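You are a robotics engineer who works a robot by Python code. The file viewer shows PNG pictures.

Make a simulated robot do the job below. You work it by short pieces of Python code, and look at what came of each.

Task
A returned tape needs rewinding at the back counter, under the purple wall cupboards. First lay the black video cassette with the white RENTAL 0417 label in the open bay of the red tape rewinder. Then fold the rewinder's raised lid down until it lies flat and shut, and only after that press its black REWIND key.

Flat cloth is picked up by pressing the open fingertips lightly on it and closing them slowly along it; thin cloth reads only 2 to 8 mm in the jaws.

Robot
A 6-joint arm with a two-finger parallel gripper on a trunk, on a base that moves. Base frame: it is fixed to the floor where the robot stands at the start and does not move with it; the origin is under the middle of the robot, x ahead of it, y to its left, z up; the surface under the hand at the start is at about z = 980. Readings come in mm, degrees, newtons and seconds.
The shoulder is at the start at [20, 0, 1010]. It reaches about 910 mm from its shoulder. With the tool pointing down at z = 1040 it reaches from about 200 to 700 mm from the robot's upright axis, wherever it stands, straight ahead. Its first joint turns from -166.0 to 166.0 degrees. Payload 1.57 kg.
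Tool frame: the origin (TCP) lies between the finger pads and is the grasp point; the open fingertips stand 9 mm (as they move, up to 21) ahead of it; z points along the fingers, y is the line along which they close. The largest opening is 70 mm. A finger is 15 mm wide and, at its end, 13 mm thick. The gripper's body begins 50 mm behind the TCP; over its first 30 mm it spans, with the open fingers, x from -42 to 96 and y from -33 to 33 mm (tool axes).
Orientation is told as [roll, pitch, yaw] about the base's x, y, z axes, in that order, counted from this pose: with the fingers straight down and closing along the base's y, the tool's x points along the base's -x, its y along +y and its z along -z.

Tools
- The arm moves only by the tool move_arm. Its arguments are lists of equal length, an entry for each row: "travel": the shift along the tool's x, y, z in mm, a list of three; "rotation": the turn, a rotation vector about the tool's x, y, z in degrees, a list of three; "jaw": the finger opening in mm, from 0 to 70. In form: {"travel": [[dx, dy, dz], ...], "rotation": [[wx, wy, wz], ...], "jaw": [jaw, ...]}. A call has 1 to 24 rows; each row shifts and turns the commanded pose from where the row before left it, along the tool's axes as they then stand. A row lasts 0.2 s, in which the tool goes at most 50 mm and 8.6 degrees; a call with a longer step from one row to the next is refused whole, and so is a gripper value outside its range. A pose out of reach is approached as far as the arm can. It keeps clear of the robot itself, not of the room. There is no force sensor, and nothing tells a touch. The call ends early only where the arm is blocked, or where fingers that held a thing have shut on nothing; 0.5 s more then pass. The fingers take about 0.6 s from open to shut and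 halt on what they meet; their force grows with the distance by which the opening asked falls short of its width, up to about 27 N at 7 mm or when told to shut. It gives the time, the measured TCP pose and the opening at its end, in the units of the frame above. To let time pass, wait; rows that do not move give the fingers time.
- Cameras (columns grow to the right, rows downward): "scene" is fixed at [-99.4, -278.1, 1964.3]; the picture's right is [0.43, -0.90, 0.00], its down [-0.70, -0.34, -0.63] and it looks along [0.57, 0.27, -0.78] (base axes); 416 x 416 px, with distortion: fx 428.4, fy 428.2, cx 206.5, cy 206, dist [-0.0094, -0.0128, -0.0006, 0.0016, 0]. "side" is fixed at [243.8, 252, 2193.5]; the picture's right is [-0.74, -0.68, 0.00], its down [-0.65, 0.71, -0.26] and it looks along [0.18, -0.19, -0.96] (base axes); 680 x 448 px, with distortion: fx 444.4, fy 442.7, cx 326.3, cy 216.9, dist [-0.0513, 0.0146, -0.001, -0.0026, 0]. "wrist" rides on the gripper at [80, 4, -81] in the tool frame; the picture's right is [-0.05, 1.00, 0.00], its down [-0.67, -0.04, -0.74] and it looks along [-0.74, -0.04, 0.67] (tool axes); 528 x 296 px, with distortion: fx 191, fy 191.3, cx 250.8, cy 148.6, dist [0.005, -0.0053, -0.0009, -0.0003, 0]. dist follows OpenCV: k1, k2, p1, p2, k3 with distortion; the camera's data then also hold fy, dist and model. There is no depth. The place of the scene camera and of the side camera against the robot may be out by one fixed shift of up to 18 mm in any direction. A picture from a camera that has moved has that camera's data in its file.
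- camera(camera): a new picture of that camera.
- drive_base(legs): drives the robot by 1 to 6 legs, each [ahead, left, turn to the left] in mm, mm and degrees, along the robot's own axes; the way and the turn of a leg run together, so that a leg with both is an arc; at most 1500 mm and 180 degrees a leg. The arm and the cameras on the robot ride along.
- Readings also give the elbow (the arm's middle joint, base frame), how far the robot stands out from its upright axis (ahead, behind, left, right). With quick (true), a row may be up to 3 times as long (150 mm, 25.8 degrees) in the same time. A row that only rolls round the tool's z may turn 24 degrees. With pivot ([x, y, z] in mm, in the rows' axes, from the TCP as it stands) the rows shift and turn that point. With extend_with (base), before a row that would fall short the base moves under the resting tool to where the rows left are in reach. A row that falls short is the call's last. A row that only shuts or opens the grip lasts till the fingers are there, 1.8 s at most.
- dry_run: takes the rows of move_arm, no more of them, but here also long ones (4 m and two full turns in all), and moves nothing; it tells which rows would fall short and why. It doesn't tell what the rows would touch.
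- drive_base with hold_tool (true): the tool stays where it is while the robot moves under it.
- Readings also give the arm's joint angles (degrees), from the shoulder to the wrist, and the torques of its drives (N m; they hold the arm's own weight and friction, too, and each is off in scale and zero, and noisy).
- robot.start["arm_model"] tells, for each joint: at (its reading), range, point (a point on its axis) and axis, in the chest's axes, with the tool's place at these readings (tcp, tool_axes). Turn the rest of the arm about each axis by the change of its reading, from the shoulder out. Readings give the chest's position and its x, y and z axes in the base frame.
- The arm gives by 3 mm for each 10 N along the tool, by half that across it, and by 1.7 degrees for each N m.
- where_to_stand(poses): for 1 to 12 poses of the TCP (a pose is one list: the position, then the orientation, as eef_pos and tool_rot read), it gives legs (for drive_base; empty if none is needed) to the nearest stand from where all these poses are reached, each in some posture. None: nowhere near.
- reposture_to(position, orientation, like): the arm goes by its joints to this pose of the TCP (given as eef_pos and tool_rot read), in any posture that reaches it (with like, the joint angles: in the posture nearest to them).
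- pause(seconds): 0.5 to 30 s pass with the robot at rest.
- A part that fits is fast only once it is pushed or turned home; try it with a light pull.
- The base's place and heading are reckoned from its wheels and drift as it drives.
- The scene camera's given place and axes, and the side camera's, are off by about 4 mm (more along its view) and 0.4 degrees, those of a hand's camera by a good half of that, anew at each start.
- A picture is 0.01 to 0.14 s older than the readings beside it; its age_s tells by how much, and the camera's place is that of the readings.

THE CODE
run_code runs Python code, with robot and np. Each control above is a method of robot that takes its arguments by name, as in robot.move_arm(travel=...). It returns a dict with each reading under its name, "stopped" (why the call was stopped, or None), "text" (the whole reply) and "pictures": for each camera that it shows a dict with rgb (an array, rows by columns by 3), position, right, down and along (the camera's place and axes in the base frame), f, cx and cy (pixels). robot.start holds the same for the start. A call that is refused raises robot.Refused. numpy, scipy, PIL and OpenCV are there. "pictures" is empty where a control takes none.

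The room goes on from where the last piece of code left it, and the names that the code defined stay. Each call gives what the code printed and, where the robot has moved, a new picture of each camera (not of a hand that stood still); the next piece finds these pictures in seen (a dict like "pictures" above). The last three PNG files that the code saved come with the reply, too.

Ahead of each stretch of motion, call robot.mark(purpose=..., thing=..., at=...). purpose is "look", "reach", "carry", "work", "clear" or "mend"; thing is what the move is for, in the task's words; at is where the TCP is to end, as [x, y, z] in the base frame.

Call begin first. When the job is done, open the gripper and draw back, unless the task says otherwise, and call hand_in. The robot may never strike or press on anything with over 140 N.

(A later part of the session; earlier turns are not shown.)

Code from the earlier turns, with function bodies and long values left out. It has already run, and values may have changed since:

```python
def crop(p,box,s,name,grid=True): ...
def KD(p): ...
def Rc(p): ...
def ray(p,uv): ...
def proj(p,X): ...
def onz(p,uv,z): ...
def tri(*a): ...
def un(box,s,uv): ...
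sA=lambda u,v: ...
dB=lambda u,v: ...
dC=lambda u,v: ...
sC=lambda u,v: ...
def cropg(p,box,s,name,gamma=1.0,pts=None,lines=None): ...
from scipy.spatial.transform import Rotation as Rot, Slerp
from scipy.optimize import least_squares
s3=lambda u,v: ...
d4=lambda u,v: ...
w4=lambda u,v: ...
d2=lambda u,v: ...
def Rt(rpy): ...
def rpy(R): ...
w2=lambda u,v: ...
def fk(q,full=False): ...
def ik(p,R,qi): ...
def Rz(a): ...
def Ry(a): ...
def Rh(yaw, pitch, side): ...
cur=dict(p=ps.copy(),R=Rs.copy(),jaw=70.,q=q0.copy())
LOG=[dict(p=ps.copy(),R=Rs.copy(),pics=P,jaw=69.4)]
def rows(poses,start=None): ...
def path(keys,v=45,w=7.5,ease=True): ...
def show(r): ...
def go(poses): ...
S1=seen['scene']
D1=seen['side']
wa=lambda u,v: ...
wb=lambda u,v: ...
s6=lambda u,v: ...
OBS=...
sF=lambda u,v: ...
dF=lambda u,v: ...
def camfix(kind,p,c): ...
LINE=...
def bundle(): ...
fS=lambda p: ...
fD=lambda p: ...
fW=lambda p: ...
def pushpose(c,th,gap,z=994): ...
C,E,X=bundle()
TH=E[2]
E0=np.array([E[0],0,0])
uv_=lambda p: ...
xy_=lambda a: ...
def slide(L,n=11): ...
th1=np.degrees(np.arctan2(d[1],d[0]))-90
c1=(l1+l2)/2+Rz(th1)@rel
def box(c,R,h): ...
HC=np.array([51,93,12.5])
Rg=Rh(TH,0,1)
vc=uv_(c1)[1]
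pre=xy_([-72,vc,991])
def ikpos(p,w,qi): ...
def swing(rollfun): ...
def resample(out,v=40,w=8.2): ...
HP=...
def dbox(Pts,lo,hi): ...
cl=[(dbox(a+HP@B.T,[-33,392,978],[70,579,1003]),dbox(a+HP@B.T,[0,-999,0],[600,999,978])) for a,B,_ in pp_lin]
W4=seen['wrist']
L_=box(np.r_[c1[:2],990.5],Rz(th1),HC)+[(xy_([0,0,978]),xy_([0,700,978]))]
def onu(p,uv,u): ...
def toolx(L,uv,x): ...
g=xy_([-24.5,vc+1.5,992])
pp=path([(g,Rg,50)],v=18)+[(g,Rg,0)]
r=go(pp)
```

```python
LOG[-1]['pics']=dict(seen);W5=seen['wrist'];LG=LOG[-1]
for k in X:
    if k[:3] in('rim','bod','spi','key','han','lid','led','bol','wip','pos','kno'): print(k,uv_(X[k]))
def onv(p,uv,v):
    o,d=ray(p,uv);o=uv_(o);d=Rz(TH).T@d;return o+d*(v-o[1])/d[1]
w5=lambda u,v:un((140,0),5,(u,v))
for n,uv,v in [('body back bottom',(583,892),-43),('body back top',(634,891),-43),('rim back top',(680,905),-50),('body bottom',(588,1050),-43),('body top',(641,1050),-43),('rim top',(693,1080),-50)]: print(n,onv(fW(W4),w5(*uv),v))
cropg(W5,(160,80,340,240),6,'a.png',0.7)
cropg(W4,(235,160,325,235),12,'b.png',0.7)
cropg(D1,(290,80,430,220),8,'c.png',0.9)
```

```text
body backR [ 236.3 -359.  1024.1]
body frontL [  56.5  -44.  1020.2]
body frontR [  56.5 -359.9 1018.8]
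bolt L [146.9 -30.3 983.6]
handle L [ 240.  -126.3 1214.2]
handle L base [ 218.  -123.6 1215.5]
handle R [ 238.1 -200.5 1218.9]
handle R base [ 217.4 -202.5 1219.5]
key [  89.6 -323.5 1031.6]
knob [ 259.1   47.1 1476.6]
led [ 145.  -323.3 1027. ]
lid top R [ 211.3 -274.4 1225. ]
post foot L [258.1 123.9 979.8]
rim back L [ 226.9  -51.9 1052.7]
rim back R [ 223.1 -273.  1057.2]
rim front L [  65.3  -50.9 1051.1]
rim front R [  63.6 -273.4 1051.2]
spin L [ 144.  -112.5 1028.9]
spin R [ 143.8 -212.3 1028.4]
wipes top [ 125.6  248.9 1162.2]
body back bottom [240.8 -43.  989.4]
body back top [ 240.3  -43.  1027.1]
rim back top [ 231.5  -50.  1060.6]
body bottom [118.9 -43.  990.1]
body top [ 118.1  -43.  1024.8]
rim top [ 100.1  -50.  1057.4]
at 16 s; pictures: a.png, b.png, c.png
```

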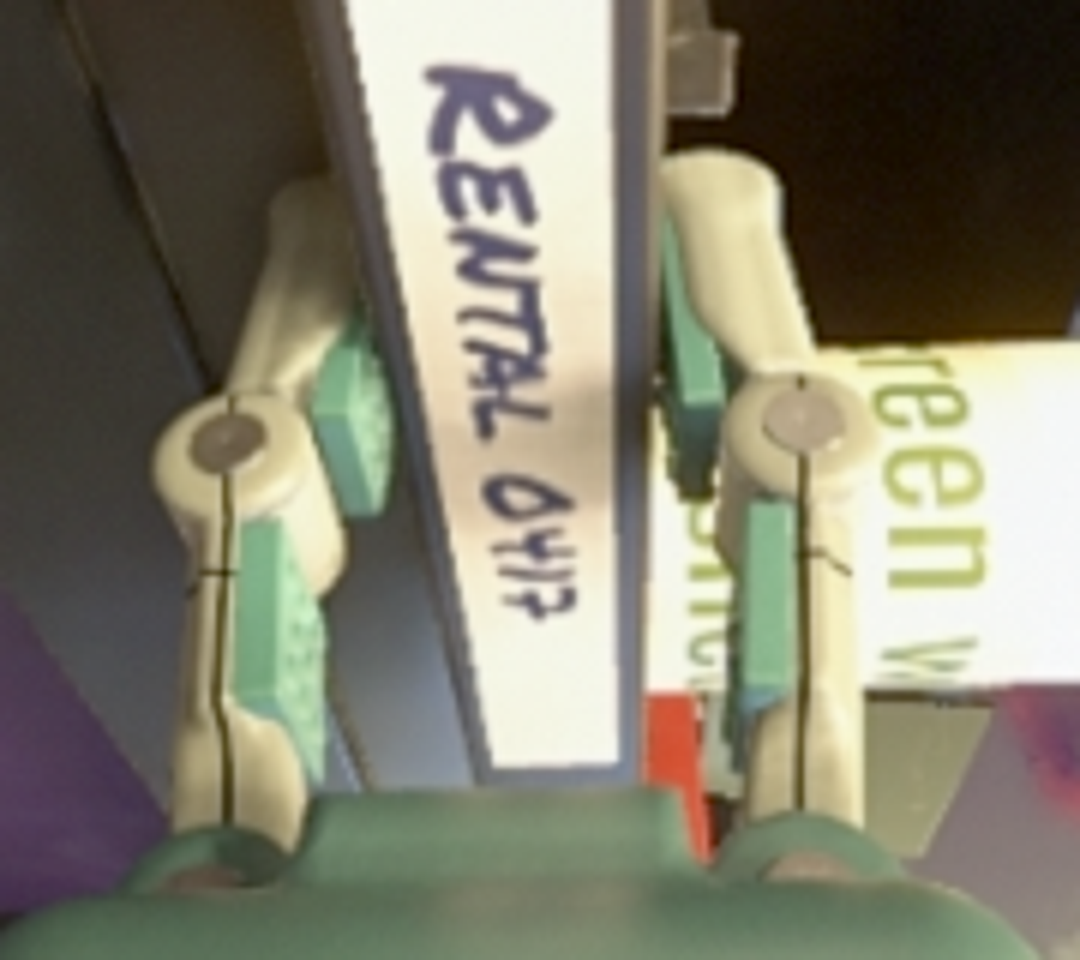

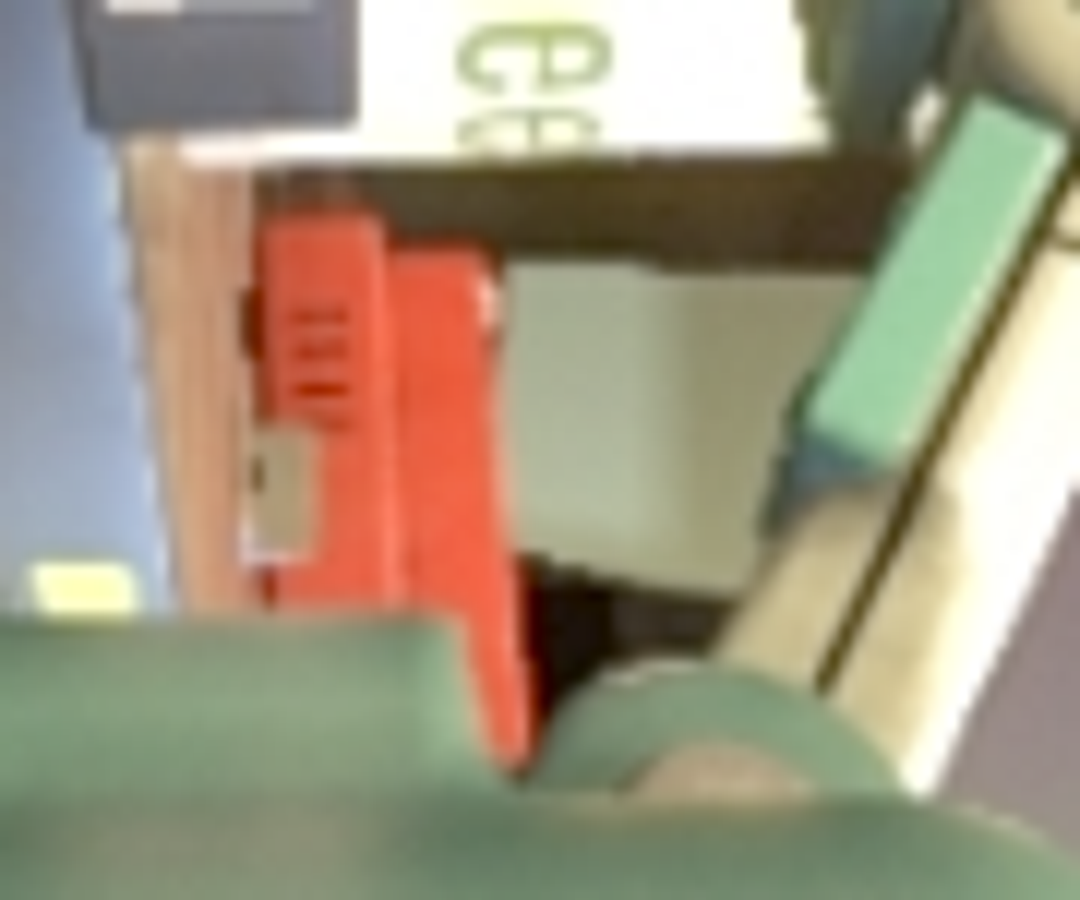

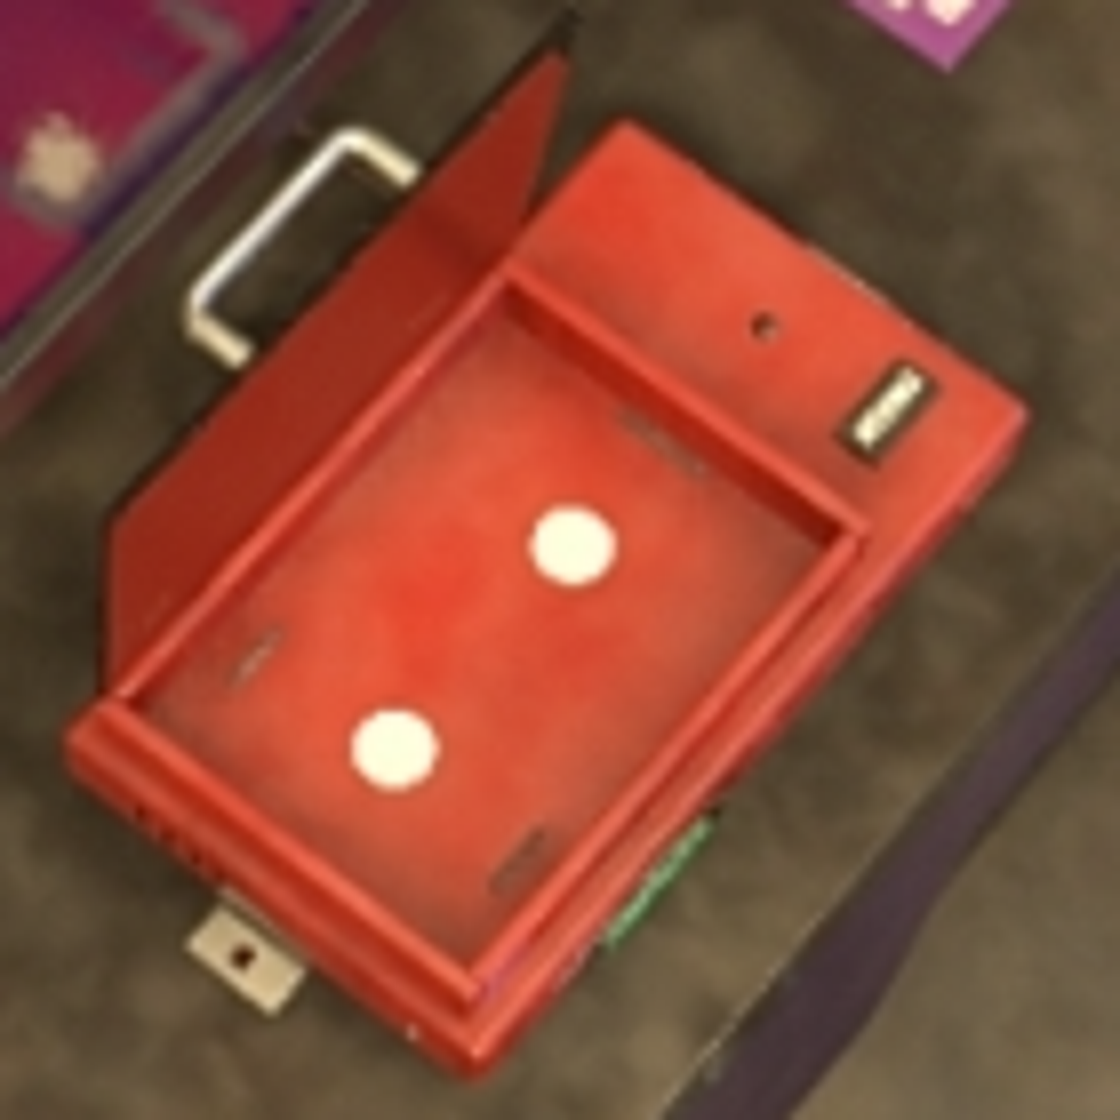

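```python
w6=lambda u,v:un((160,80),6,(u,v))
for n,uv,x in [('pad base lo',(340,405),7.5),('pad base up',(683,400),7.5),('kn lo',(228,440),9),('kn up',(803,418),9),('kn out lo',(152,462),7.5),('kn out up',(882,430),7.5),('tip out lo',(270,210),6),('tip out up',(780,190),6),('tip up',(710,150),6),('pad tip up',(662,170),7.5),('root lo',(215,885),9),('root up',(815,875),9)]: print(n,toolx(LG,w6(*uv),x))
def toolz(L,uv,z):
    o,d=ray(fW(L['pics']['wrist']),uv);o=L['R'].T@(o-L['p']);d=L['R'].T@d;return o+d*(z-o[2])/d[2]
for z in(-8,-4):
    print(z,[toolz(LG,w6(*uv),z) for uv in[(292,0),(668,0),(476,785),(645,783),(490,767),(615,764)]])
# bay inner corners
d8=lambda u,v:un((290,80),8,(u,v))
for z in (1054,1057):
    print([uv_(onz(fD(D1),d8(*uv),z)) for uv in[(130,700),(507,282),(843,533),(472,975)]])
    print([uv_(onz(fS(S1),s6(*uv),z)) for uv in[(284,362),(728,507),(637,788),(160,608)]])
CP=np.array([(x,y,z) for x in np.linspace(-94,94,9) for y in(-13,13) for z in(-7,45,97)])
def dcan(Pts):
    a=(Pts-E0)@Rz(TH);return np.hypot(np.maximum(0,np.hypot(a[:,0]-125,a[:,1]-249)-58),np.maximum(0,a[:,2]-1165)).min()
keys=[(xy_([-27,484,1012]),Rg,0),(xy_([-45,440,1110]),Rh(TH+3,2,1),0),(xy_([-42,320,1205]),Rh(TH+8,5,1),0),(xy_([-10,150,1240]),Rh(TH+8,9,1),0),(xy_([45,-30,1215]),Rh(TH+3,15,1),0),(xy_([95,-140,1165]),Rh(TH,22,1),0),(xy_([112,-162.4,1125]),Rh(TH,26,1),0)]
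pp=path(keys,v=44);q=cur['q']
for a,B,_ in pp:
    q,e=ik(a,B,q);print(uv_(a),q,e,round(dcan(a+np.r_[CP,HP]@B.T)),round(dbox(a+np.r_[CP,HP[16:]]@B.T,[56,-360,978],[240,-44,1057])))
print(len(pp),robot.dry_run(**rows(pp))['text'])
```

```text
pad base lo [  7.5 -14.   -9.3]
pad base up [  7.5  14.4 -10.2]
kn lo [  9.  -22.2 -14. ]
kn up [  9.   23.4 -14. ]
kn out lo [  7.5 -28.7 -14.7]
kn out up [  7.5  29.8 -14.2]
tip out lo [  6.  -24.8  19.2]
tip out up [ 6.  26.5 18.8]
tip up [ 6.  20.2 26. ]
pad tip up [ 7.5 14.9 20.9]
root lo [  9.  -16.6 -49. ]
root up [  9.   18.8 -49.2]
-8 [array([ 42.7, -10.5,  -8. ]), array([41.4, 12.5, -8. ]), array([-70.1, -10.4,  -8. ]), array([-70.9,  12.3,  -8. ]), array([-64.7,  -8. ,  -8. ]), array([-64.8,   8.3,  -8. ])]
-4 [array([ 40.5, -11.5,  -4. ]), array([39.2, 12.8, -4. ]), array([-79.1, -11.4,  -4. ]), array([-79.9,  12.6,  -4. ]), array([-73.4,  -8.9,  -4. ]), array([-73.5,   8.4,  -4. ])]
[array([ 219.7,  -60.6, 1054. ]), array([ 219., -266., 1054.]), array([  69.4, -264.3, 1054. ]), array([  68.5,  -57.7, 1054. ])]
[array([ 217.3,  -61. , 1054. ]), array([ 216.2, -265.5, 1054. ]), array([  67.6, -265.8, 1054. ]), array([  73.1,  -58.7, 1054. ])]
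[array([ 218.8,  -59.8, 1057. ]), array([ 218.1, -264.6, 1057. ]), array([  68.9, -263. , 1057. ]), array([  68. ,  -56.9, 1057. ])]
[array([ 215. ,  -61.7, 1057. ]), array([ 213.9, -265.5, 1057. ]), array([  65.7, -265.8, 1057. ]), array([  71.3,  -59.4, 1057. ])]
[ -27.5  483.3 1015.5] [-77.4  35.5   0.  108.4  77.2 -80.8  55. ] 0.0 93 433
[ -35.9  469.8 1057.1] [-77.9  28.4   0.  111.8  77.7 -78.9  51.3] 0.0 85 422
[ -43.7  449.4 1095.8] [-78.   20.9   0.  115.7  78.2 -76.8  47.6] 0.0 72 404
[ -45.5  424.8 1129.1] [-77.1  13.6   0.  119.3  78.1 -73.9  44.1] 0.0 53 385
[ -45.2  392.4 1160.8] [-75.4   5.4   0.  123.4  77.9 -70.2  40.3] 0.0 29 361
[ -43.8  355.3 1187.8] [-73.   -2.9   0.  127.5  77.7 -65.7  36.2] 0.0 10 335
[ -41.8  317.2 1206. ] [-69.6 -10.7   0.  131.4  77.5 -60.6  32.6] 0.0 20 307
[ -37.2  277.4 1218.8] [-65.2 -17.5   0.  134.4  78.2 -55.5  28.6] 0.0 31 278
[ -29.4  234.9 1229.7] [-58.5 -24.1   0.  136.8  78.8 -48.3  24.3] 0.0 40 248
[ -19.8  191.5 1237.3] [-49.3 -29.8   0.  138.6  79.1 -38.6  20.2] 0.0 46 219
[  -9.7  148.9 1240. ] [-37.7 -33.8   0.  139.8  78.3 -27.   17.6] 0.0 47 192
[   0.9  106.9 1238.1] [-25.4 -35.6   0.  140.3  76.  -15.7  17.4] 0.0 43 166
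[  13.    64.8 1233.2] [-12.3 -35.3   0.  140.2  48.3  -4.7  42.6] 0.0 46 146
[  26.2   23.2 1226.2] [ -0.2 -32.9   0.  139.3 -66.1  -7.8 154.3] 0.0 73 134
[  40.2  -17.1 1217.9] [  9.6 -28.9   0.  137.7 -76.9 -15.9 162.3] 0.0 110 124
[  55.4  -56.8 1207.9] [ 17.3 -23.9   0.  135.1 -81.6 -22.  164.2] 0.0 151 111
[  72.5  -96.9 1192.8] [ 23.3 -17.7   0.  131.9 -83.9 -26.2 163.6] 0.0 194 92
[  89.7 -131.1 1172.6] [ 26.9 -11.6   0.  128.9 -84.2 -28.2 161.5] 0.0 228 68
[ 105.3 -154.7 1143.1] [ 28.6  -5.6   0.  126.7 -84.5 -28.7 159.5] 0.0 252 34
[ 112.  -162.4 1125. ] [ 28.9  -2.8   0.  126.1 -83.7 -28.6 157.6] 0.0 257 14
20 would fall short: row 14, 15, 16, 17, 18 (row 14: the arm can't take that pose from this posture; short by 38.0 mm and 2.0 degrees; another posture of the arm reaches the last pose; with extend_with the robot looks for a place from which the rows are in reach)
at 16 s; pictures: scene, wrist, side
```

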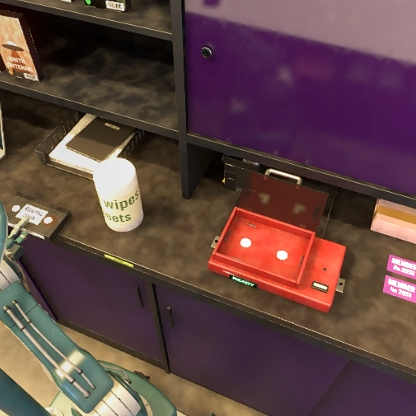

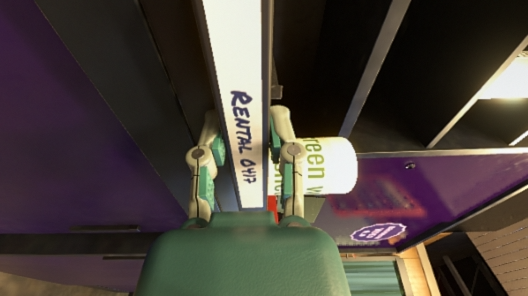

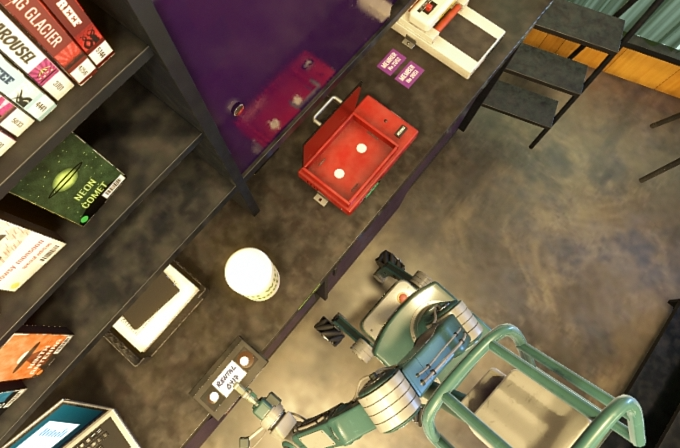

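```python
keys=[(xy_([-27,485,1012]),Rg,0),(xy_([-47,452,1120]),Rh(TH+3,2,1),0),(xy_([-47,350,1207]),Rh(TH+8,5,1),0),(xy_([-12,165,1242]),Rh(TH+8,9,1),0),(xy_([45,-30,1215]),Rh(TH+3,15,1),0),(xy_([95,-140,1168]),Rh(TH,22,1),0),(xy_([112,-162.4,1132]),Rh(TH,26,1),0)]
pp=path(keys,v=42);q=cur['q'].copy();out=[]
qe,_=ik(*pp[-1][:2],[29,-3,0,126,96,28,-22]);print(qe)
n=len(pp)
for i,(a,B,_) in enumerate(pp):
    yaw=np.degrees(np.arctan2(B[1,2],B[0,2]));pit=np.degrees(np.arcsin(-B[2,2]))
    if 7<=i<n-1:
        q5=q5a+(qe[4]-q5a)*(i-6)/(n-7)
        def f(x):
            p,R=fk([x[0],x[1],0,x[2],q5,x[3],x[4]]);return np.r_[p-a,200*Rot.from_matrix(R@Rh(yaw,x[5],1).T).as_rotvec()]
        x=least_squares(f,np.r_[q[[0,1,3,5,6]],pit]).x;q=np.array([x[0],x[1],0,x[2],q5,x[3],x[4]]);pit=x[5];B=Rh(yaw,pit,1)
    else: q,e=ik(a,B,q);q5a=q[4]
    out.append((a,B,0))
    print(uv_(a),round(pit,1),q,round(dcan(a+np.r_[CP,HP]@B.T)),round(dbox(a+np.r_[CP,HP[16:]]@B.T,[56,-360,978],[240,-44,1057])),round(dbox(a+CP@B.T,[208,-275,1057],[240,-50,1230])))
ppc=out;print(len(out),robot.dry_run(**rows(out))['text'])
```

```text
[ 28.9  -3.3   0.  125.4  94.1  28.5 -19.9]
[ -27.3  484.8 1013.7] 0.0 [-77.5  35.9   0.  108.   77.3 -80.9  55. ] 94 435 463
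[ -35.2  477.1 1053.5] 0.7 [-78.   29.7   0.  110.3  78.  -79.2  51. ] 91 429 458
[ -43.6  464.8 1092.1] 1.4 [-78.5  23.3   0.  112.6  78.9 -77.5  47. ] 85 419 451
[ -47.2  448.7 1125.6] 2.2 [-78.3  17.2   0.  114.9  79.3 -75.3  43.2] 73 408 438
[ -47.7  423.7 1156.9] 3.1 [-77.2  10.2   0.  118.3  79.3 -72.1  39.5] 54 390 416
[ -47.7  390.8 1185. ] 4.0 [-75.5   2.4   0.  122.2  79.3 -68.3  35.8] 31 367 388
[ -47.1  355.7 1204.8] 4.8 [-73.2  -5.    0.  126.3  79.3 -64.   32.5] 22 342 357
[ -44.8  320.6 1216.5] 6.1 [-70.4 -11.3   0.  129.5  80.3 -60.2  29.2] 29 315 324
[ -38.8  282.5 1226.7] 7.3 [-66.  -17.6   0.  132.4  81.3 -55.2  25.3] 37 286 288
[ -30.4  242.6 1234.8] 8.4 [-59.7 -23.5   0.  134.8  82.3 -48.5  21. ] 43 256 249
[ -20.9  202.4 1240.2] 9.5 [-51.4 -28.6   0.  136.6  83.2 -40.   16.8] 46 227 210
[ -11.6  163.1 1242. ] 10.5 [-41.4 -32.5   0.  138.   84.2 -30.1  12.8] 47 200 173
[  -2.2  124.5 1240.4] 11.6 [-30.7 -34.8   0.  138.9  85.2 -20.3   9.4] 43 174 138
[   8.1   85.6 1236.4] 12.9 [-18.8 -35.4   0.  139.1  86.2  -9.5   6.1] 39 152 107
[  19.3   47.  1230.6] 14.5 [ -7.1 -34.2   0.  138.7  87.2   0.9   2.6] 53 137 84
[  31.3    9.2 1223.4] 16.1 [  3.2 -31.5   0.  137.5  88.2   9.9  -1. ] 84 127 73
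[  44.1  -27.5 1215.6] 17.6 [ 11.6 -27.6   0.  135.8  89.2  16.8  -4.6] 120 117 63
[  58.3  -64.3 1205.8] 19.0 [ 18.4 -22.8   0.  133.4  90.1  22.2  -8.2] 159 105 50
[  74.2 -100.8 1192.1] 20.6 [ 23.6 -17.2   0.  130.7  91.1  26.  -11.8] 197 89 36
[  90.2 -132.1 1174.3] 22.3 [ 26.9 -11.5   0.  128.   92.1  27.8 -14.9] 229 69 23
[ 105.4 -154.6 1148.1] 24.7 [ 28.6  -6.    0.  126.   93.1  28.5 -17.9] 252 39 9
[ 112.  -162.4 1132. ] 26.0 [ 28.9  -3.3   0.  125.4  94.1  28.5 -19.9] 257 21 3
22 would fall short: row 15, 16, 17, 18, 19, 20 (row 15: the arm can't take that pose from this posture; short by 8.0 mm and 0.0 degrees; another posture of the arm reaches the last pose; with extend_with the robot looks for a place from which the rows are in reach)
at 16 s; pictures: scene, wrist, side
```

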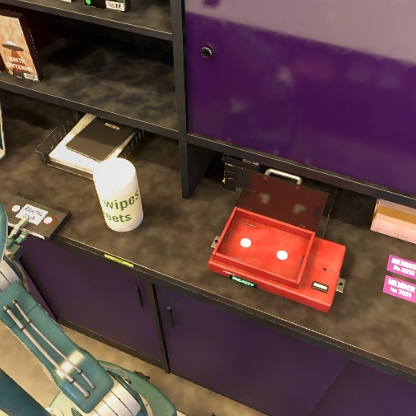

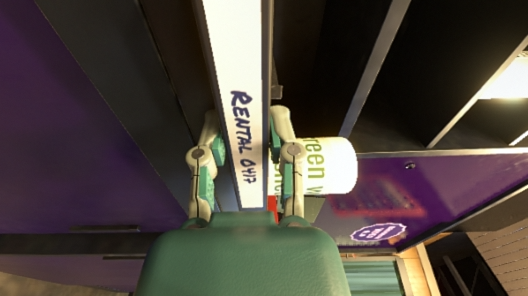

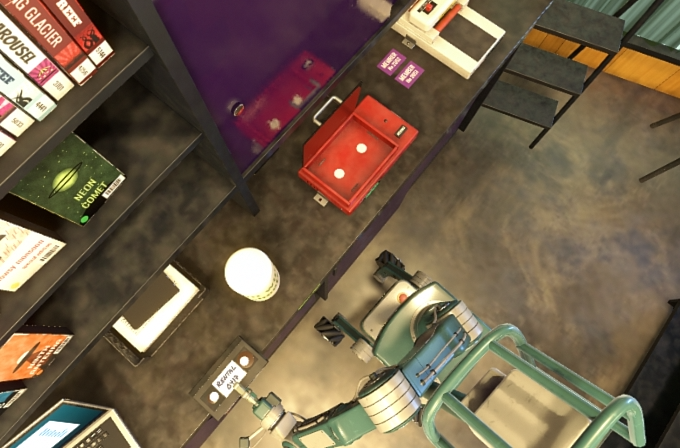

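```python
pm,Rm=fk(cur['q']);print(pm-cur['p'],np.degrees(Rot.from_matrix(Rm@cur['R'].T).as_rotvec()))
def carry(v,dp,du=0):
    keys=[(xy_([-27,485,1012]),Rg,0),(xy_([-47,452,1120]),Rh(TH+3,2,1),0),(xy_([-47,350,1207]),Rh(TH+8,5,1),0),(xy_([-12+du,165,1242]),Rh(TH+8,9,1),0),(xy_([42+du/2,-30,1215]),Rh(TH+3,15,1),0),(xy_([84,-140,1168]),Rh(TH,22,1),0),(xy_([100,-162.4,1130]),Rh(TH,26,1),0)]
    pp=path(keys,v=v);q=cur['q'].copy();out=[];qs=[]
    qe,_=ik(*pp[-1][:2],[29,-3,0,126,96,28,-22]);n=len(pp)
    for i,(a,B,_) in enumerate(pp):
        yaw=np.degrees(np.arctan2(B[1,2],B[0,2]));pit=np.degrees(np.arcsin(-B[2,2]))
        if 7<=i<n-1:
            q5=q5a+(qe[4]-q5a)*(i-6)/(n-7)
            def f(x):
                p,R=fk([x[0],x[1],0,x[2],q5,x[3],x[4]]);return np.r_[p-a,200*Rot.from_matrix(R@Rh(yaw,x[5],1).T).as_rotvec()]
            x=least_squares(f,np.r_[q[[0,1,3,5,6]],pit]).x;q=np.array([x[0],x[1],0,x[2],q5,x[3],x[4]]);B=Rh(yaw,x[5]+dp,1)
        else: q,e=ik(a,B,q);q5a=q[4]
        out.append((a,B,0));qs.append(q)
    return out,np.array(qs)
for v in (42,43.5,45,40):
    for dp in (-.8,-.4,0,.4,.8):
        o,qs=carry(v,dp);i=np.argmin(abs(qs[:,5]))
        print(v,dp,len(o),qs[i-1:i+2,5],robot.dry_run(**rows(o))['text'][:130])
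```

```text
[-1.  -5.   3.3] [-0.1  0.   0. ]
42 -0.8 21 [-14.   -2.8   7.3] every row is in reach
42 -0.4 21 [-14.   -2.8   7.3] every row is in reach
42 0 21 [-14.   -2.8   7.3] would fall short: row 15, 16, 17 (row 15: the arm can't take that pose from this posture; short by 38.0 mm and 2.0 degrees; anothe
42 0.4 21 [-14.   -2.8   7.3] would fall short: row 15, 16, 17, 18, 19 (row 15: the arm can't take that pose from this posture; short by 39.0 mm and 2.0 degrees
42 0.8 21 [-14.   -2.8   7.3] would fall short: row 15, 16, 17, 18, 19, 20 (row 15: joint 4 at its end (1 is at the shoulder); short by 33.0 mm and 1.0 degrees;
43.5 -0.8 21 [-14.   -2.8   7.3] every row is in reach
43.5 -0.4 21 [-14.   -2.8   7.3] every row is in reach
43.5 0 21 [-14.   -2.8   7.3] would fall short: row 15, 16, 17 (row 15: the arm can't take that pose from this posture; short by 38.0 mm and 2.0 degrees; anothe
43.5 0.4 21 [-14.   -2.8   7.3] would fall short: row 15, 16, 17, 18, 19 (row 15: the arm can't take that pose from this posture; short by 39.0 mm and 2.0 degrees
43.5 0.8 21 [-14.   -2.8   7.3] would fall short: row 15, 16, 17, 18, 19, 20 (row 15: joint 4 at its end (1 is at the shoulder); short by 33.0 mm and 1.0 degrees;
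45 -0.8 20 [-6.5  4.6 13.7] every row is in reach
45 -0.4 20 [-6.5  4.6 13.7] every row is in reach
45 0 20 [-6.5  4.6 13.7] would fall short: row 14, 15, 16, 17, 18 (row 14: the arm can't take that pose from this posture; short by 26.0 mm and 1.0 degrees
45 0.4 20 [-6.5  4.6 13.7] would fall short: row 14, 15, 16, 17 (row 14: the arm can't take that pose from this posture; short by 27.0 mm and 1.0 degrees; an
45 0.8 20 [-6.5  4.6 13.7] would fall short: row 14, 15, 16, 17, 18, 19 (row 14: the arm can't take that pose from this posture; short by 27.0 mm and 1.0 deg
40 -0.8 22 [-10.    0.5   9.7] every row is in reach
40 -0.4 22 [-10.    0.5   9.7] every row is in reach
40 0 22 [-10.    0.5   9.7] would fall short: row 15, 16, 17 (row 15: the arm can't take that pose from this posture; short by 8.0 mm and 0.0 degrees; another
40 0.4 22 [-10.    0.5   9.7] would fall short: row 16, 17, 18, 19, 20 (row 16: joint 4 at its end (1 is at the shoulder); short by 43.0 mm and 2.0 degrees; ano
40 0.8 22 [-10.    0.5   9.7] would fall short: row 16, 17, 18, 19, 20, 21 (row 16: joint 4 at its end (1 is at the shoulder); short by 43.0 mm and 2.0 degrees;
at 16 s; pictures: scene, wrist, side
```

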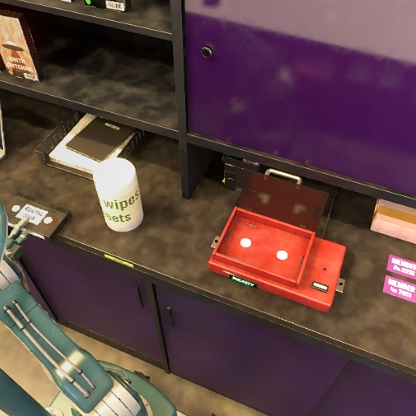

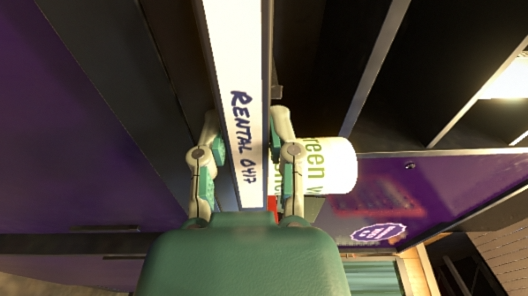

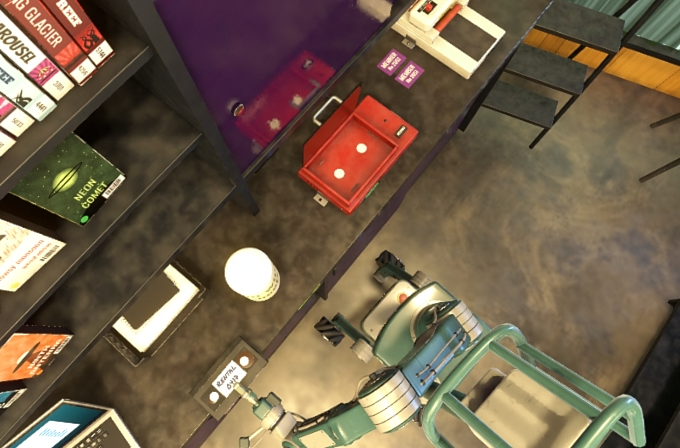

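```python
for v in (42,45,40):
    o0,qs=carry(v,0)
    for dp in (-2,-1.5,-1.1,-.8,-.6,-.4,-.3,-.2,-.1):
        o=[(a,B@Rot.from_euler('x',dp if 7<=i<len(o0)-1 else 0,degrees=True).as_matrix(),j) for i,(a,B,j) in enumerate(o0)]
        print(v,dp,len(o),robot.dry_run(**rows(o+[(o[-1][0],Rh(TH,75,1),0)]))['text'][:120])
```

```text
42 -2 21 would fall short: row 15, 16, 17, 18, 19, 20, 21, 22 (row 15: the arm can't take that pose from this posture; short by 3
42 -1.5 21 would fall short: row 15, 16, 17, 18, 19, 20, 21, 22 (row 15: the arm can't take that pose from this posture; short by 3
42 -1.1 21 would fall short: row 15 (row 15: the arm can't take that pose from this posture; short by 33.0 mm and 1.0 degrees; anot
42 -0.8 21 every row is in reach
42 -0.6 21 every row is in reach
42 -0.4 21 every row is in reach
42 -0.3 21 would fall short: row 15 (row 15: the arm can't take that pose from this posture; short by 38.0 mm and 2.0 degrees; anot
42 -0.2 21 would fall short: row 15, 16, 17, 18 (row 15: the arm can't take that pose from this posture; short by 38.0 mm and 2.0 d
42 -0.1 21 would fall short: row 15, 16, 17, 18, 19 (row 15: the arm can't take that pose from this posture; short by 38.0 mm and 2
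45 -2 20 would fall short: row 14, 15, 16, 17, 18, 19, 21 (row 14: the arm can't take that pose from this posture; short by 27.0 
45 -1.5 20 would fall short: row 14, 15, 16, 17, 18, 19, 20, 21 (row 14: the arm can't take that pose from this posture; short by 2
45 -1.1 20 would fall short: row 14, 15, 16, 17, 18, 19, 20, 21 (row 14: the arm can't take that pose from this posture; short by 2
45 -0.8 20 every row is in reach
45 -0.6 20 every row is in reach
45 -0.4 20 every row is in reach
45 -0.3 20 would fall short: row 14 (row 14: the arm can't take that pose from this posture; short by 22.0 mm and 1.0 degrees; anot
45 -0.2 20 would fall short: row 14, 15, 16 (row 14: the arm can't take that pose from this posture; short by 22.0 mm and 1.0 degre
45 -0.1 20 would fall short: row 14, 15, 16, 17, 18, 19, 20, 21 (row 14: the arm can't take that pose from this posture; short by 2
40 -2 22 would fall short: row 15, 16, 17, 18, 19, 20, 21, 22, 23 (row 15: the arm can't take that pose from this posture; short 
40 -1.5 22 would fall short: row 15, 16, 17, 18, 19, 20, 21, 22, 23 (row 15: the arm can't take that pose from this posture; short 
40 -1.1 22 every row is in reach
40 -0.8 22 every row is in reach
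40 -0.6 22 every row is in reach
40 -0.4 22 every row is in reach
40 -0.3 22 would fall short: row 15 (row 15: the arm can't take that pose from this posture; short by 8.0 mm and 0.0 degrees; anoth
40 -0.2 22 would fall short: row 16 (row 16: the arm can't take that pose from this posture; short by 42.0 mm and 2.0 degrees; anot
40 -0.1 22 would fall short: row 15, 16, 17, 18, 19, 20, 21 (row 15: the arm can't take that pose from this posture; short by 8.0 m
at 16 s; pictures: scene, wrist, side
```

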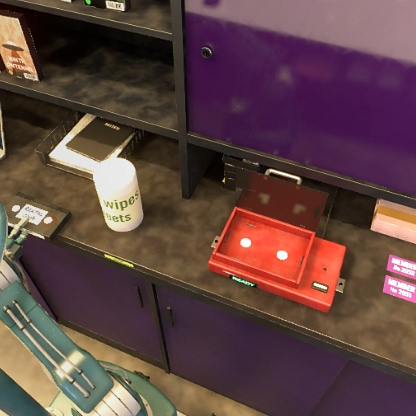

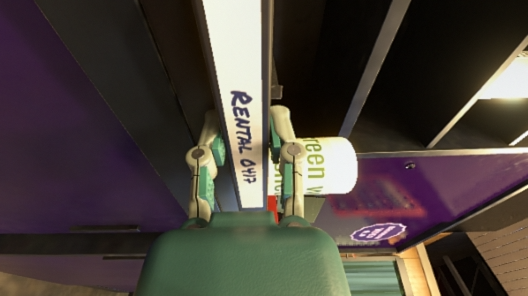

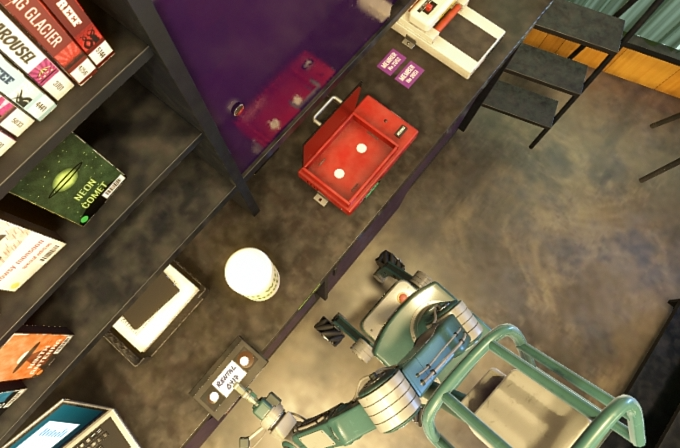

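```python
o,qs=carry(40,-.7)
print(min(dcan(a+np.r_[CP,HP]@B.T) for a,B,_ in o),min(dbox(a+CP@B.T,[208,-275,1057],[240,-50,1230]) for a,B,_ in o))
t=robot.dry_run(**rows(o))['text'];assert t.startswith('every'),t
robot.mark(purpose='carry',thing='black video cassette',at=o[-1][0].tolist())
r=go(o);print(uv_(r['eef_pos']))
```

```text
22.137161042019308 15.118152600722766
{'t': 22.0, 'stopped': None, 'eef_pos': [473.2, -158.6, 1130.6], 'tool_rot': [63.9, -0.1, -87.0], 'gripper_width': 25.3, 'joint angles': [30.7, -5.3, 0.0, 127.5, 93.1, 29.9, -20.0], 'joint torques': [0.21, -11.34, -0.01, -11.66, 0.91, 0.66, 0.07]}
err [-3.5 -1.7  0.6] [-0.1  0.1 -0. ]
[  96.4 -163.9 1130.6]
at 22 s; pictures: scene, wrist, side
```

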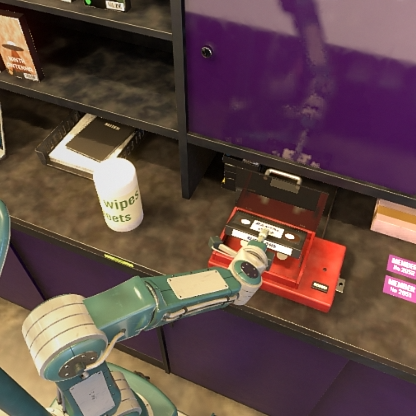

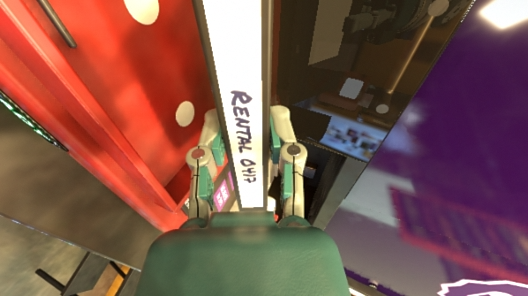

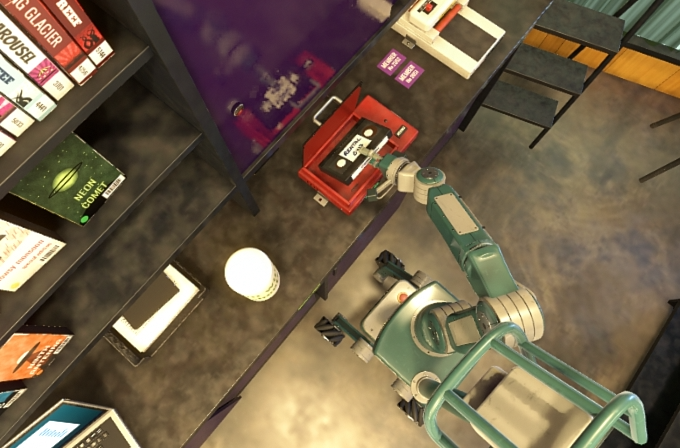

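```python
LOG[-1]['pics']=dict(seen);L6=LOG[-1];W6,S6,D6=seen['wrist'],seen['scene'],seen['side']
def poly(ps_): return [(a,b) for a,b in zip(ps_,ps_[1:]+ps_[:1])]
BAY=poly([xy_([u,v,1056]) for u,v in[(69.5,-58.5),(218.5,-58.5),(218.5,-265.5),(69.5,-265.5)]])
cropg(fW(W6),(0,0,300,296),4,'a.png',0.8,lines=BAY,pts=[X['spin L'],X['spin R']])
cropg(fS(S6),(205,185,335,295),9,'b.png',0.7)
cropg(fD(D6),(290,90,430,220),8,'c.png',0.7)
```

```text
at 22 s; pictures: a.png, b.png, c.png
```

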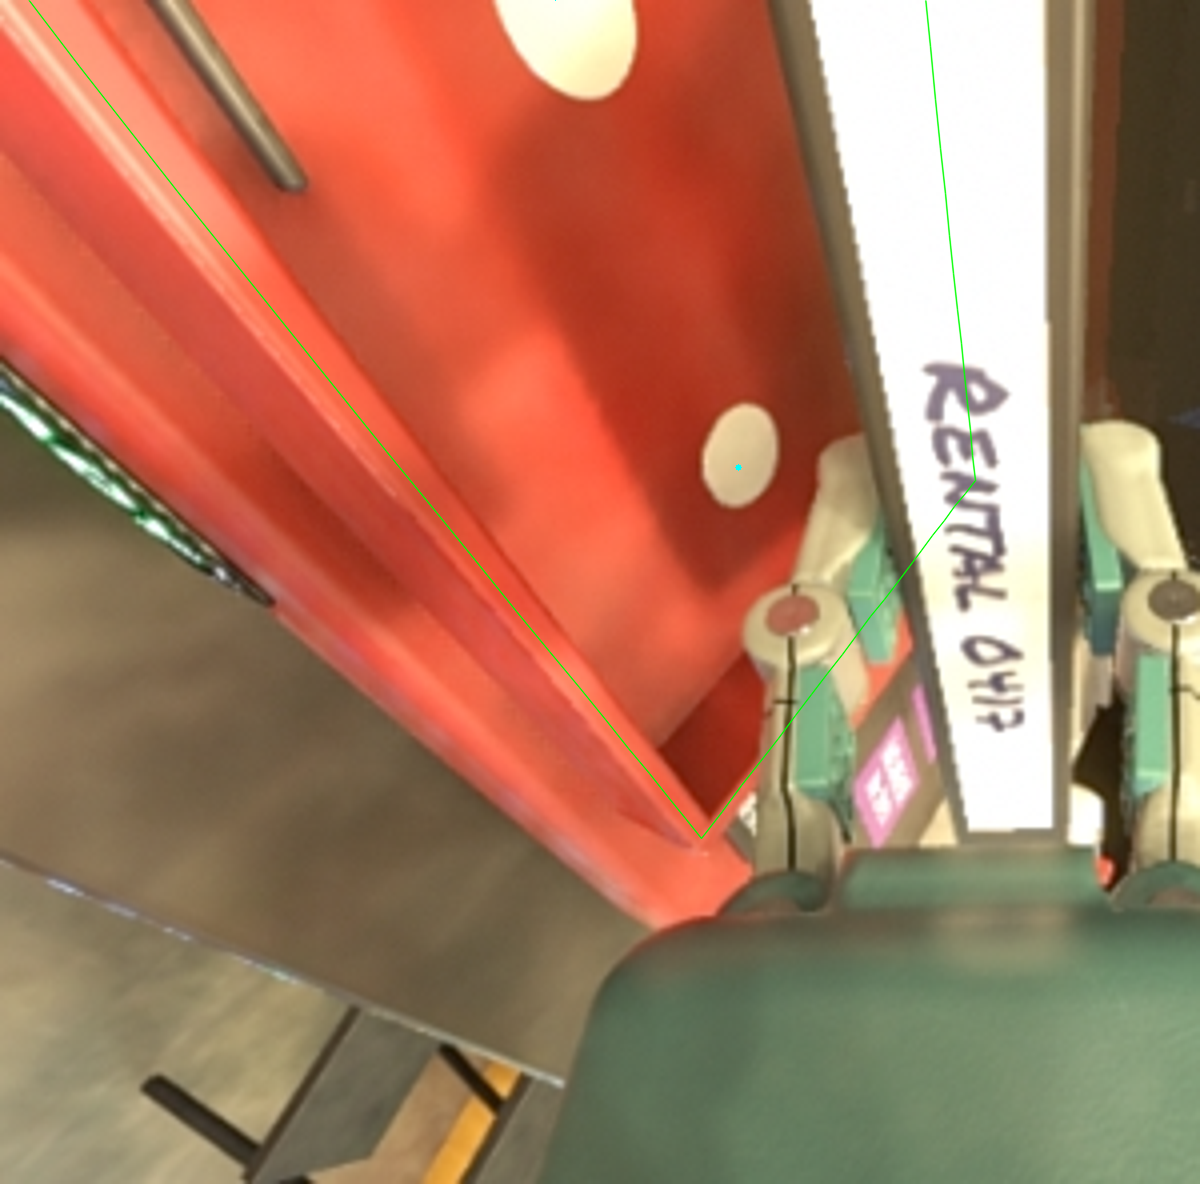

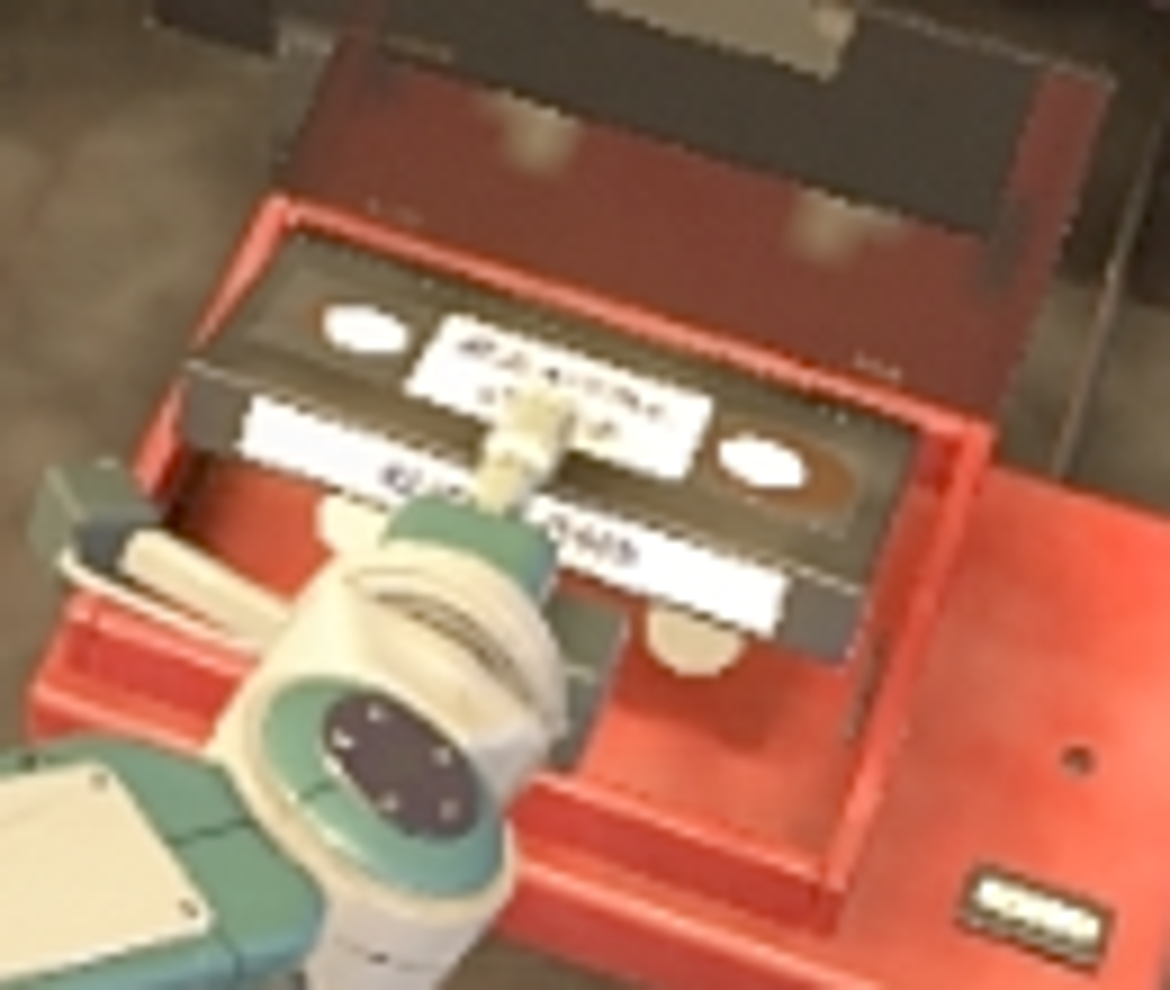

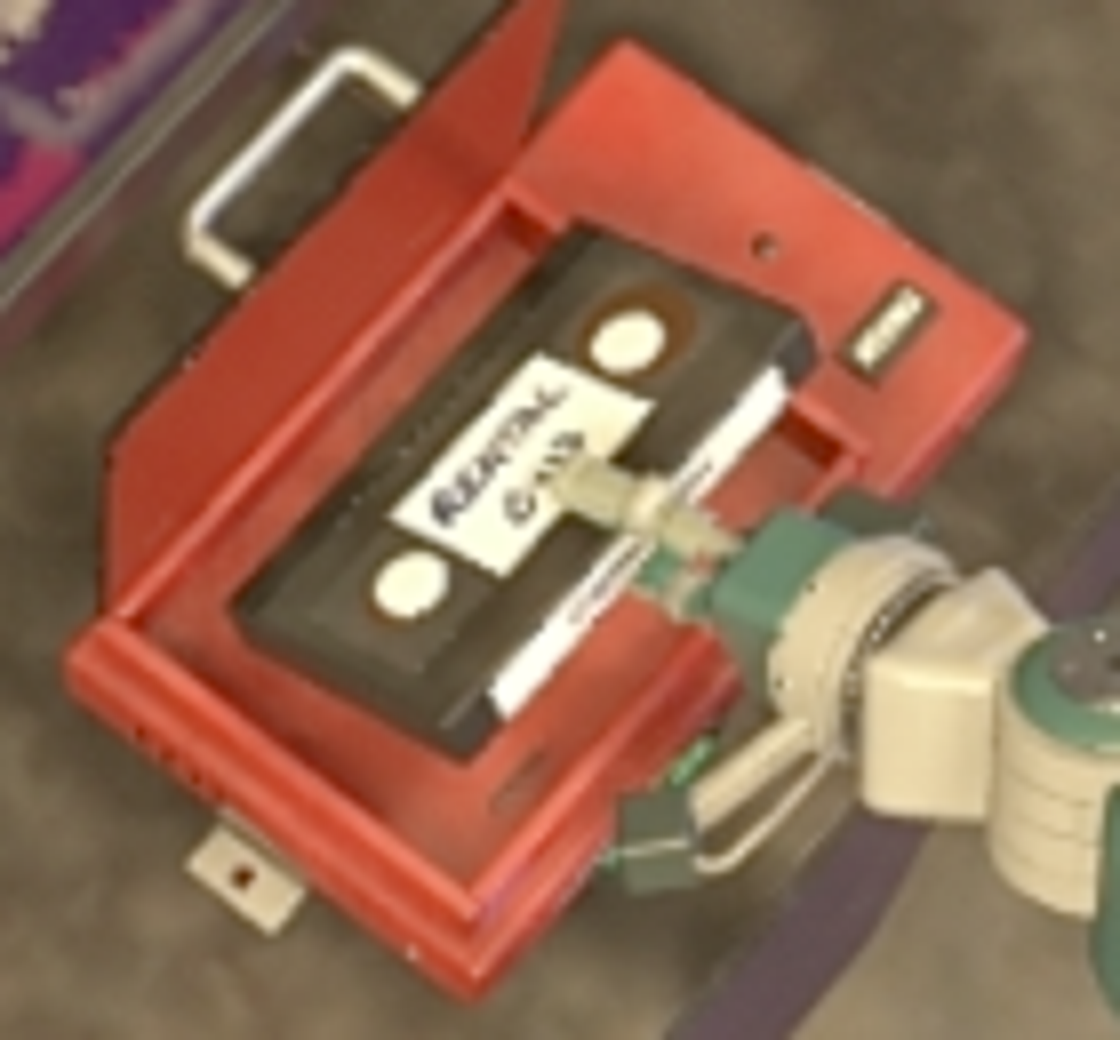

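```python
s9=lambda u,v:un((205,185),9,(u,v)); d9=lambda u,v:un((290,90),8,(u,v))
new={'h hubL':(s9(366,329),d9(412,583),.3),'h hubR':(s9(761,461),d9(627,341),.3),'h lab1':(s9(447,313),d9(390,519),.4),'h lab2':(s9(714,398),d9(537,352),.4),'h lab3':(s9(688,481),d9(655,403),.4),'h lab4':(s9(403,386),d9(500,578),.4),'h nearL':(s9(186,361),d9(437,735),.6),'h nearR':(s9(866,590),d9(802,319),.6),'h farL':(s9(297,233),d9(228,606),.7),'h farR':(s9(922,436),d9(572,222),.7)}
for k,(a,b,sg) in new.items(): OBS+=[(k,'S',S6,a,sg),(k,'D',D6,b,sg)]
OBS+=[('spin R','W',W6,wb(740,456),.6),('rim front R','W',W6,wb(703,853),1.)]
LINE+=[('W',W6,wb(60,884)),('W',W6,wb(555,1083))]
C_old=C.copy();C,E2,X=bundle()
for k in X:
    if k[:2]=='h ': print(k,uv_(X[k]),L6['R'].T@(X[k]-L6['p']))
    elif k[:3] in('rim','bod','spi','key','han','lid','led','bol','lab'): print(k,uv_(X[k]))
w=fW(W6)
print('inner rim',[uv_(onz(w,wb(*uv),1056)) for uv in[(72,0),(400,420),(705,822)]])
print('outer rim',[uv_(onz(w,wb(*uv),1056)) for uv in[(0,18),(395,497),(695,848)]])
print('wall foot',[uv_(onz(w,wb(*uv),1027)) for uv in[(0,150),(620,812)]], 'inner floor corner',uv_(onz(w,wb(660,748),1027)))
print('rib',[uv_(onz(w,wb(*uv),1028)) for uv in[(170,0),(293,185)]])
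```

```text
cost 50.218623954882744 121
[0.49, -10.48, -4.61, -1.8, -0.64, 2.61, -0.13, -0.04, 0.12, 1.89, -0.0, -4.58, 0.09, 0.13, -0.09, 2.69, -1.94, 4.5, 0.14, -0.21, -0.08]
edge [368.38, 978.24, 3.06] [1.  1.4 0.1]
body backR [ 238.9 -359.  1022.3]
body frontL [  56.8  -43.5 1020.8]
body frontR [  57.  -360.1 1019.2]
bolt L [147.7 -29.7 983.8]
h farL [ 186.7  -72.2 1094.6] [91.9  7.5 96.8]
h farR [ 187.6 -255.5 1092.3] [-91.5   5.6  98.8]
h hubL [ 138.7 -107.3 1124.7] [56.6 13.4 40.5]
h hubR [ 138.4 -218.5 1124.2] [-54.5  12.6  40.5]
h lab1 [ 161.  -124.  1113.5] [40.  13.1 65.5]
h lab2 [ 160.9 -200.5 1114.6] [-36.5  14.   64.9]
h lab3 [ 116.  -202.9 1135.2] [-38.9  12.7  15.6]
h lab4 [ 116.8 -124.1 1134.2] [39.9 12.3 16.7]
h nearL [  98.2  -68.9 1139.3] [95.1  8.7 -2.3]
h nearR [  96.6 -254.4 1141. ] [-90.4   9.3  -4.3]
handle L [ 241.6 -125.5 1213.7]
handle L base [ 219.5 -122.8 1215. ]
handle R [ 240.  -199.8 1218.1]
handle R base [ 219.3 -201.9 1218.8]
key [  91.8 -323.6 1029.9]
lab1 [ 130.   495.6 1004.4]
lab2 [  94.4  429.2 1004.2]
lab3 [  49.   452.7 1004.4]
lab4 [  84.9  520.  1004.4]
led [ 147.2 -323.4 1025.3]
lid top R [ 213.5 -273.9 1224. ]
rim back L [ 228.2  -51.2 1052.2]
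rim back R [ 225.3 -272.7 1055.8]
rim front L [  65.6  -50.4 1051.7]
rim front R [  66.7 -272.5 1054.4]
spin L [ 145.7 -112.  1027.7]
spin R [ 146.2 -211.7 1027.1]
inner rim [array([  72. ,  -97.6, 1056. ]), array([  72.8, -143.2, 1056. ]), array([  72.1, -262.8, 1056. ])]
outer rim [array([  66.4,  -97.7, 1056. ]), array([  66.2, -151.4, 1056. ]), array([  66.4, -266.4, 1056. ])]
wall foot [array([  66.5, -110.8, 1027. ]), array([  66.8, -272.1, 1027. ])] inner floor corner [  84.8 -267.2 1027. ]
rib [array([  90.8, -102.3, 1028. ]), array([  90.5, -123.3, 1028. ])]
at 22 s; pictures: none, as the robot has not moved
```

```python
FL=1026.5;UF=199.5;VT=-163.3
zd=lambda t:np.array([np.cos(np.radians(t)),-np.sin(np.radians(t))]);yd=lambda t:np.array([np.sin(np.radians(t)),np.cos(np.radians(t))])
knz=lambda w:-53+np.sqrt(35.5**2-(w/2-7.5)**2)
tipz=lambda w:knz(w)+39
def lay(al,th,d,w):
    corner=np.array([UF,FL+.5])-102*zd(al)
    return corner+d*zd(th)-tipz(w)*zd(th)+w/2*yd(th)
def outline(w):
    k=np.array([w/2+10,knz(w)]);t=tipz(w)
    a=np.linspace(0,2*np.pi,24)
    o=[np.linspace([w/2,t],[w/2,t-34],12),np.linspace([w/2,t],[w/2+9,t],5),np.linspace([w/2+13,t-4],[w/2+14,t-34],14),k+7*np.c_[np.cos(a),np.sin(a)],np.linspace(k+[5,-4],[24,-55],12),np.linspace([0,-50],[33,-50],8),np.linspace([33,-50],[37,-120],12)]
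    o=np.vstack(o);return np.r_[o*[-1,1],o]
def hand2(p,th,w): o=outline(w);return p+o[:,:1]*yd(th)+o[:,1:]*zd(th)
def d2box(Q,lo,hi): return np.linalg.norm(np.maximum(0,np.maximum(np.array(lo)-Q,Q-np.array(hi))),axis=1).min()
SCH=[(26,26,26,25.3),(25,26,26,32),(24,27.5,26,40),(23,31,26,48),(22,36,25,56),(20,42,22,63),(18,48,18.5,70),(15.5,54,14.5,70),(13,59.5,10,70),(10.5,64,5.5,70),(8.5,67,2,70),(7.5,68.5,-1.5,70),(7.5,69,-7,70)]
for al,th,d,w in SCH:
    p=lay(al,th,d,w);H=hand2(p,th,w);ph=np.radians(th-al)
    print((al,th,d,w),p,'wall',round(d2box(H,[66,978],[72,1056]),1),'floor',round(H[:,1].min()-FL,1),'top',round(w*np.cos(ph)-d*np.sin(ph)-25.3,1))
P3=lambda p,v=VT:xy_([p[0],v,p[1]])
cur['p']=L6['p'].copy()
pA=lay(*SCH[0]);RA=Rh(TH,26,1)
pp=[(P3(pA+o),RA,0) for o in([-14,42],[-4,30],[0,18],[0,8],[0,2.5],[0,0])]
robot.mark(purpose='carry',thing='black video cassette',at=pp[-1][0].tolist())
r=go(pp);print(uv_(r['eef_pos']))
```

```text
(26, 26, 26, 25.3) [ 117.8 1080.9] wall 15.7 floor 23.9 top 0.0
(25, 26, 26, 32) [ 119.  1082.1] wall 14.5 floor 22.3 top 6.2
(24, 27.5, 26, 40) [ 121.6 1083.1] wall 13.6 floor 20.3 top 13.0
(23, 31, 26, 48) [ 125.3 1083. ] wall 12.5 floor 17.9 top 18.6
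(22, 36, 25, 56) [ 129.5 1082. ] wall 11.4 floor 15.8 top 23.0
(20, 42, 22, 63) [ 132.  1078.7] wall 8.8 floor 13.7 top 24.9
(18, 48, 18.5, 70) [ 135.2 1074.5] wall 7.6 floor 12.2 top 26.1
(15.5, 54, 14.5, 70) [ 133.1 1069.9] wall 7.0 floor 10.7 top 20.5
(13, 59.5, 10, 70) [ 131.1 1066.4] wall 7.3 floor 10.3 top 15.6
(10.5, 64, 5.5, 70) [ 129.4 1063.6] wall 6.1 floor 10.2 top 11.9
(8.5, 67, 2, 70) [ 128.3 1061.7] wall 5.4 floor 10.2 top 9.6
(7.5, 68.5, -1.5, 70) [ 127.3 1062.4] wall 5.2 floor 11.9 top 9.9
(7.5, 69, -7, 70) [ 125.5 1067.3] wall 5.6 floor 17.1 top 14.3
{'t': 23.5, 'stopped': None, 'eef_pos': [497.1, -157.0, 1080.2], 'tool_rot': [63.9, -0.1, -87.0], 'gripper_width': 25.3, 'joint angles': [28.5, 2.0, 0.0, 128.8, 109.6, 29.8, -37.5], 'joint torques': [-0.14, -13.41, -0.04, -11.18, 0.76, 1.18, 0.05]}
err [ 2.7 -0.2 -0.7] [-0.1  0.1 -0. ]
[ 120.4 -163.6 1080.2]
at 24 s; pictures: scene, wrist, side
```

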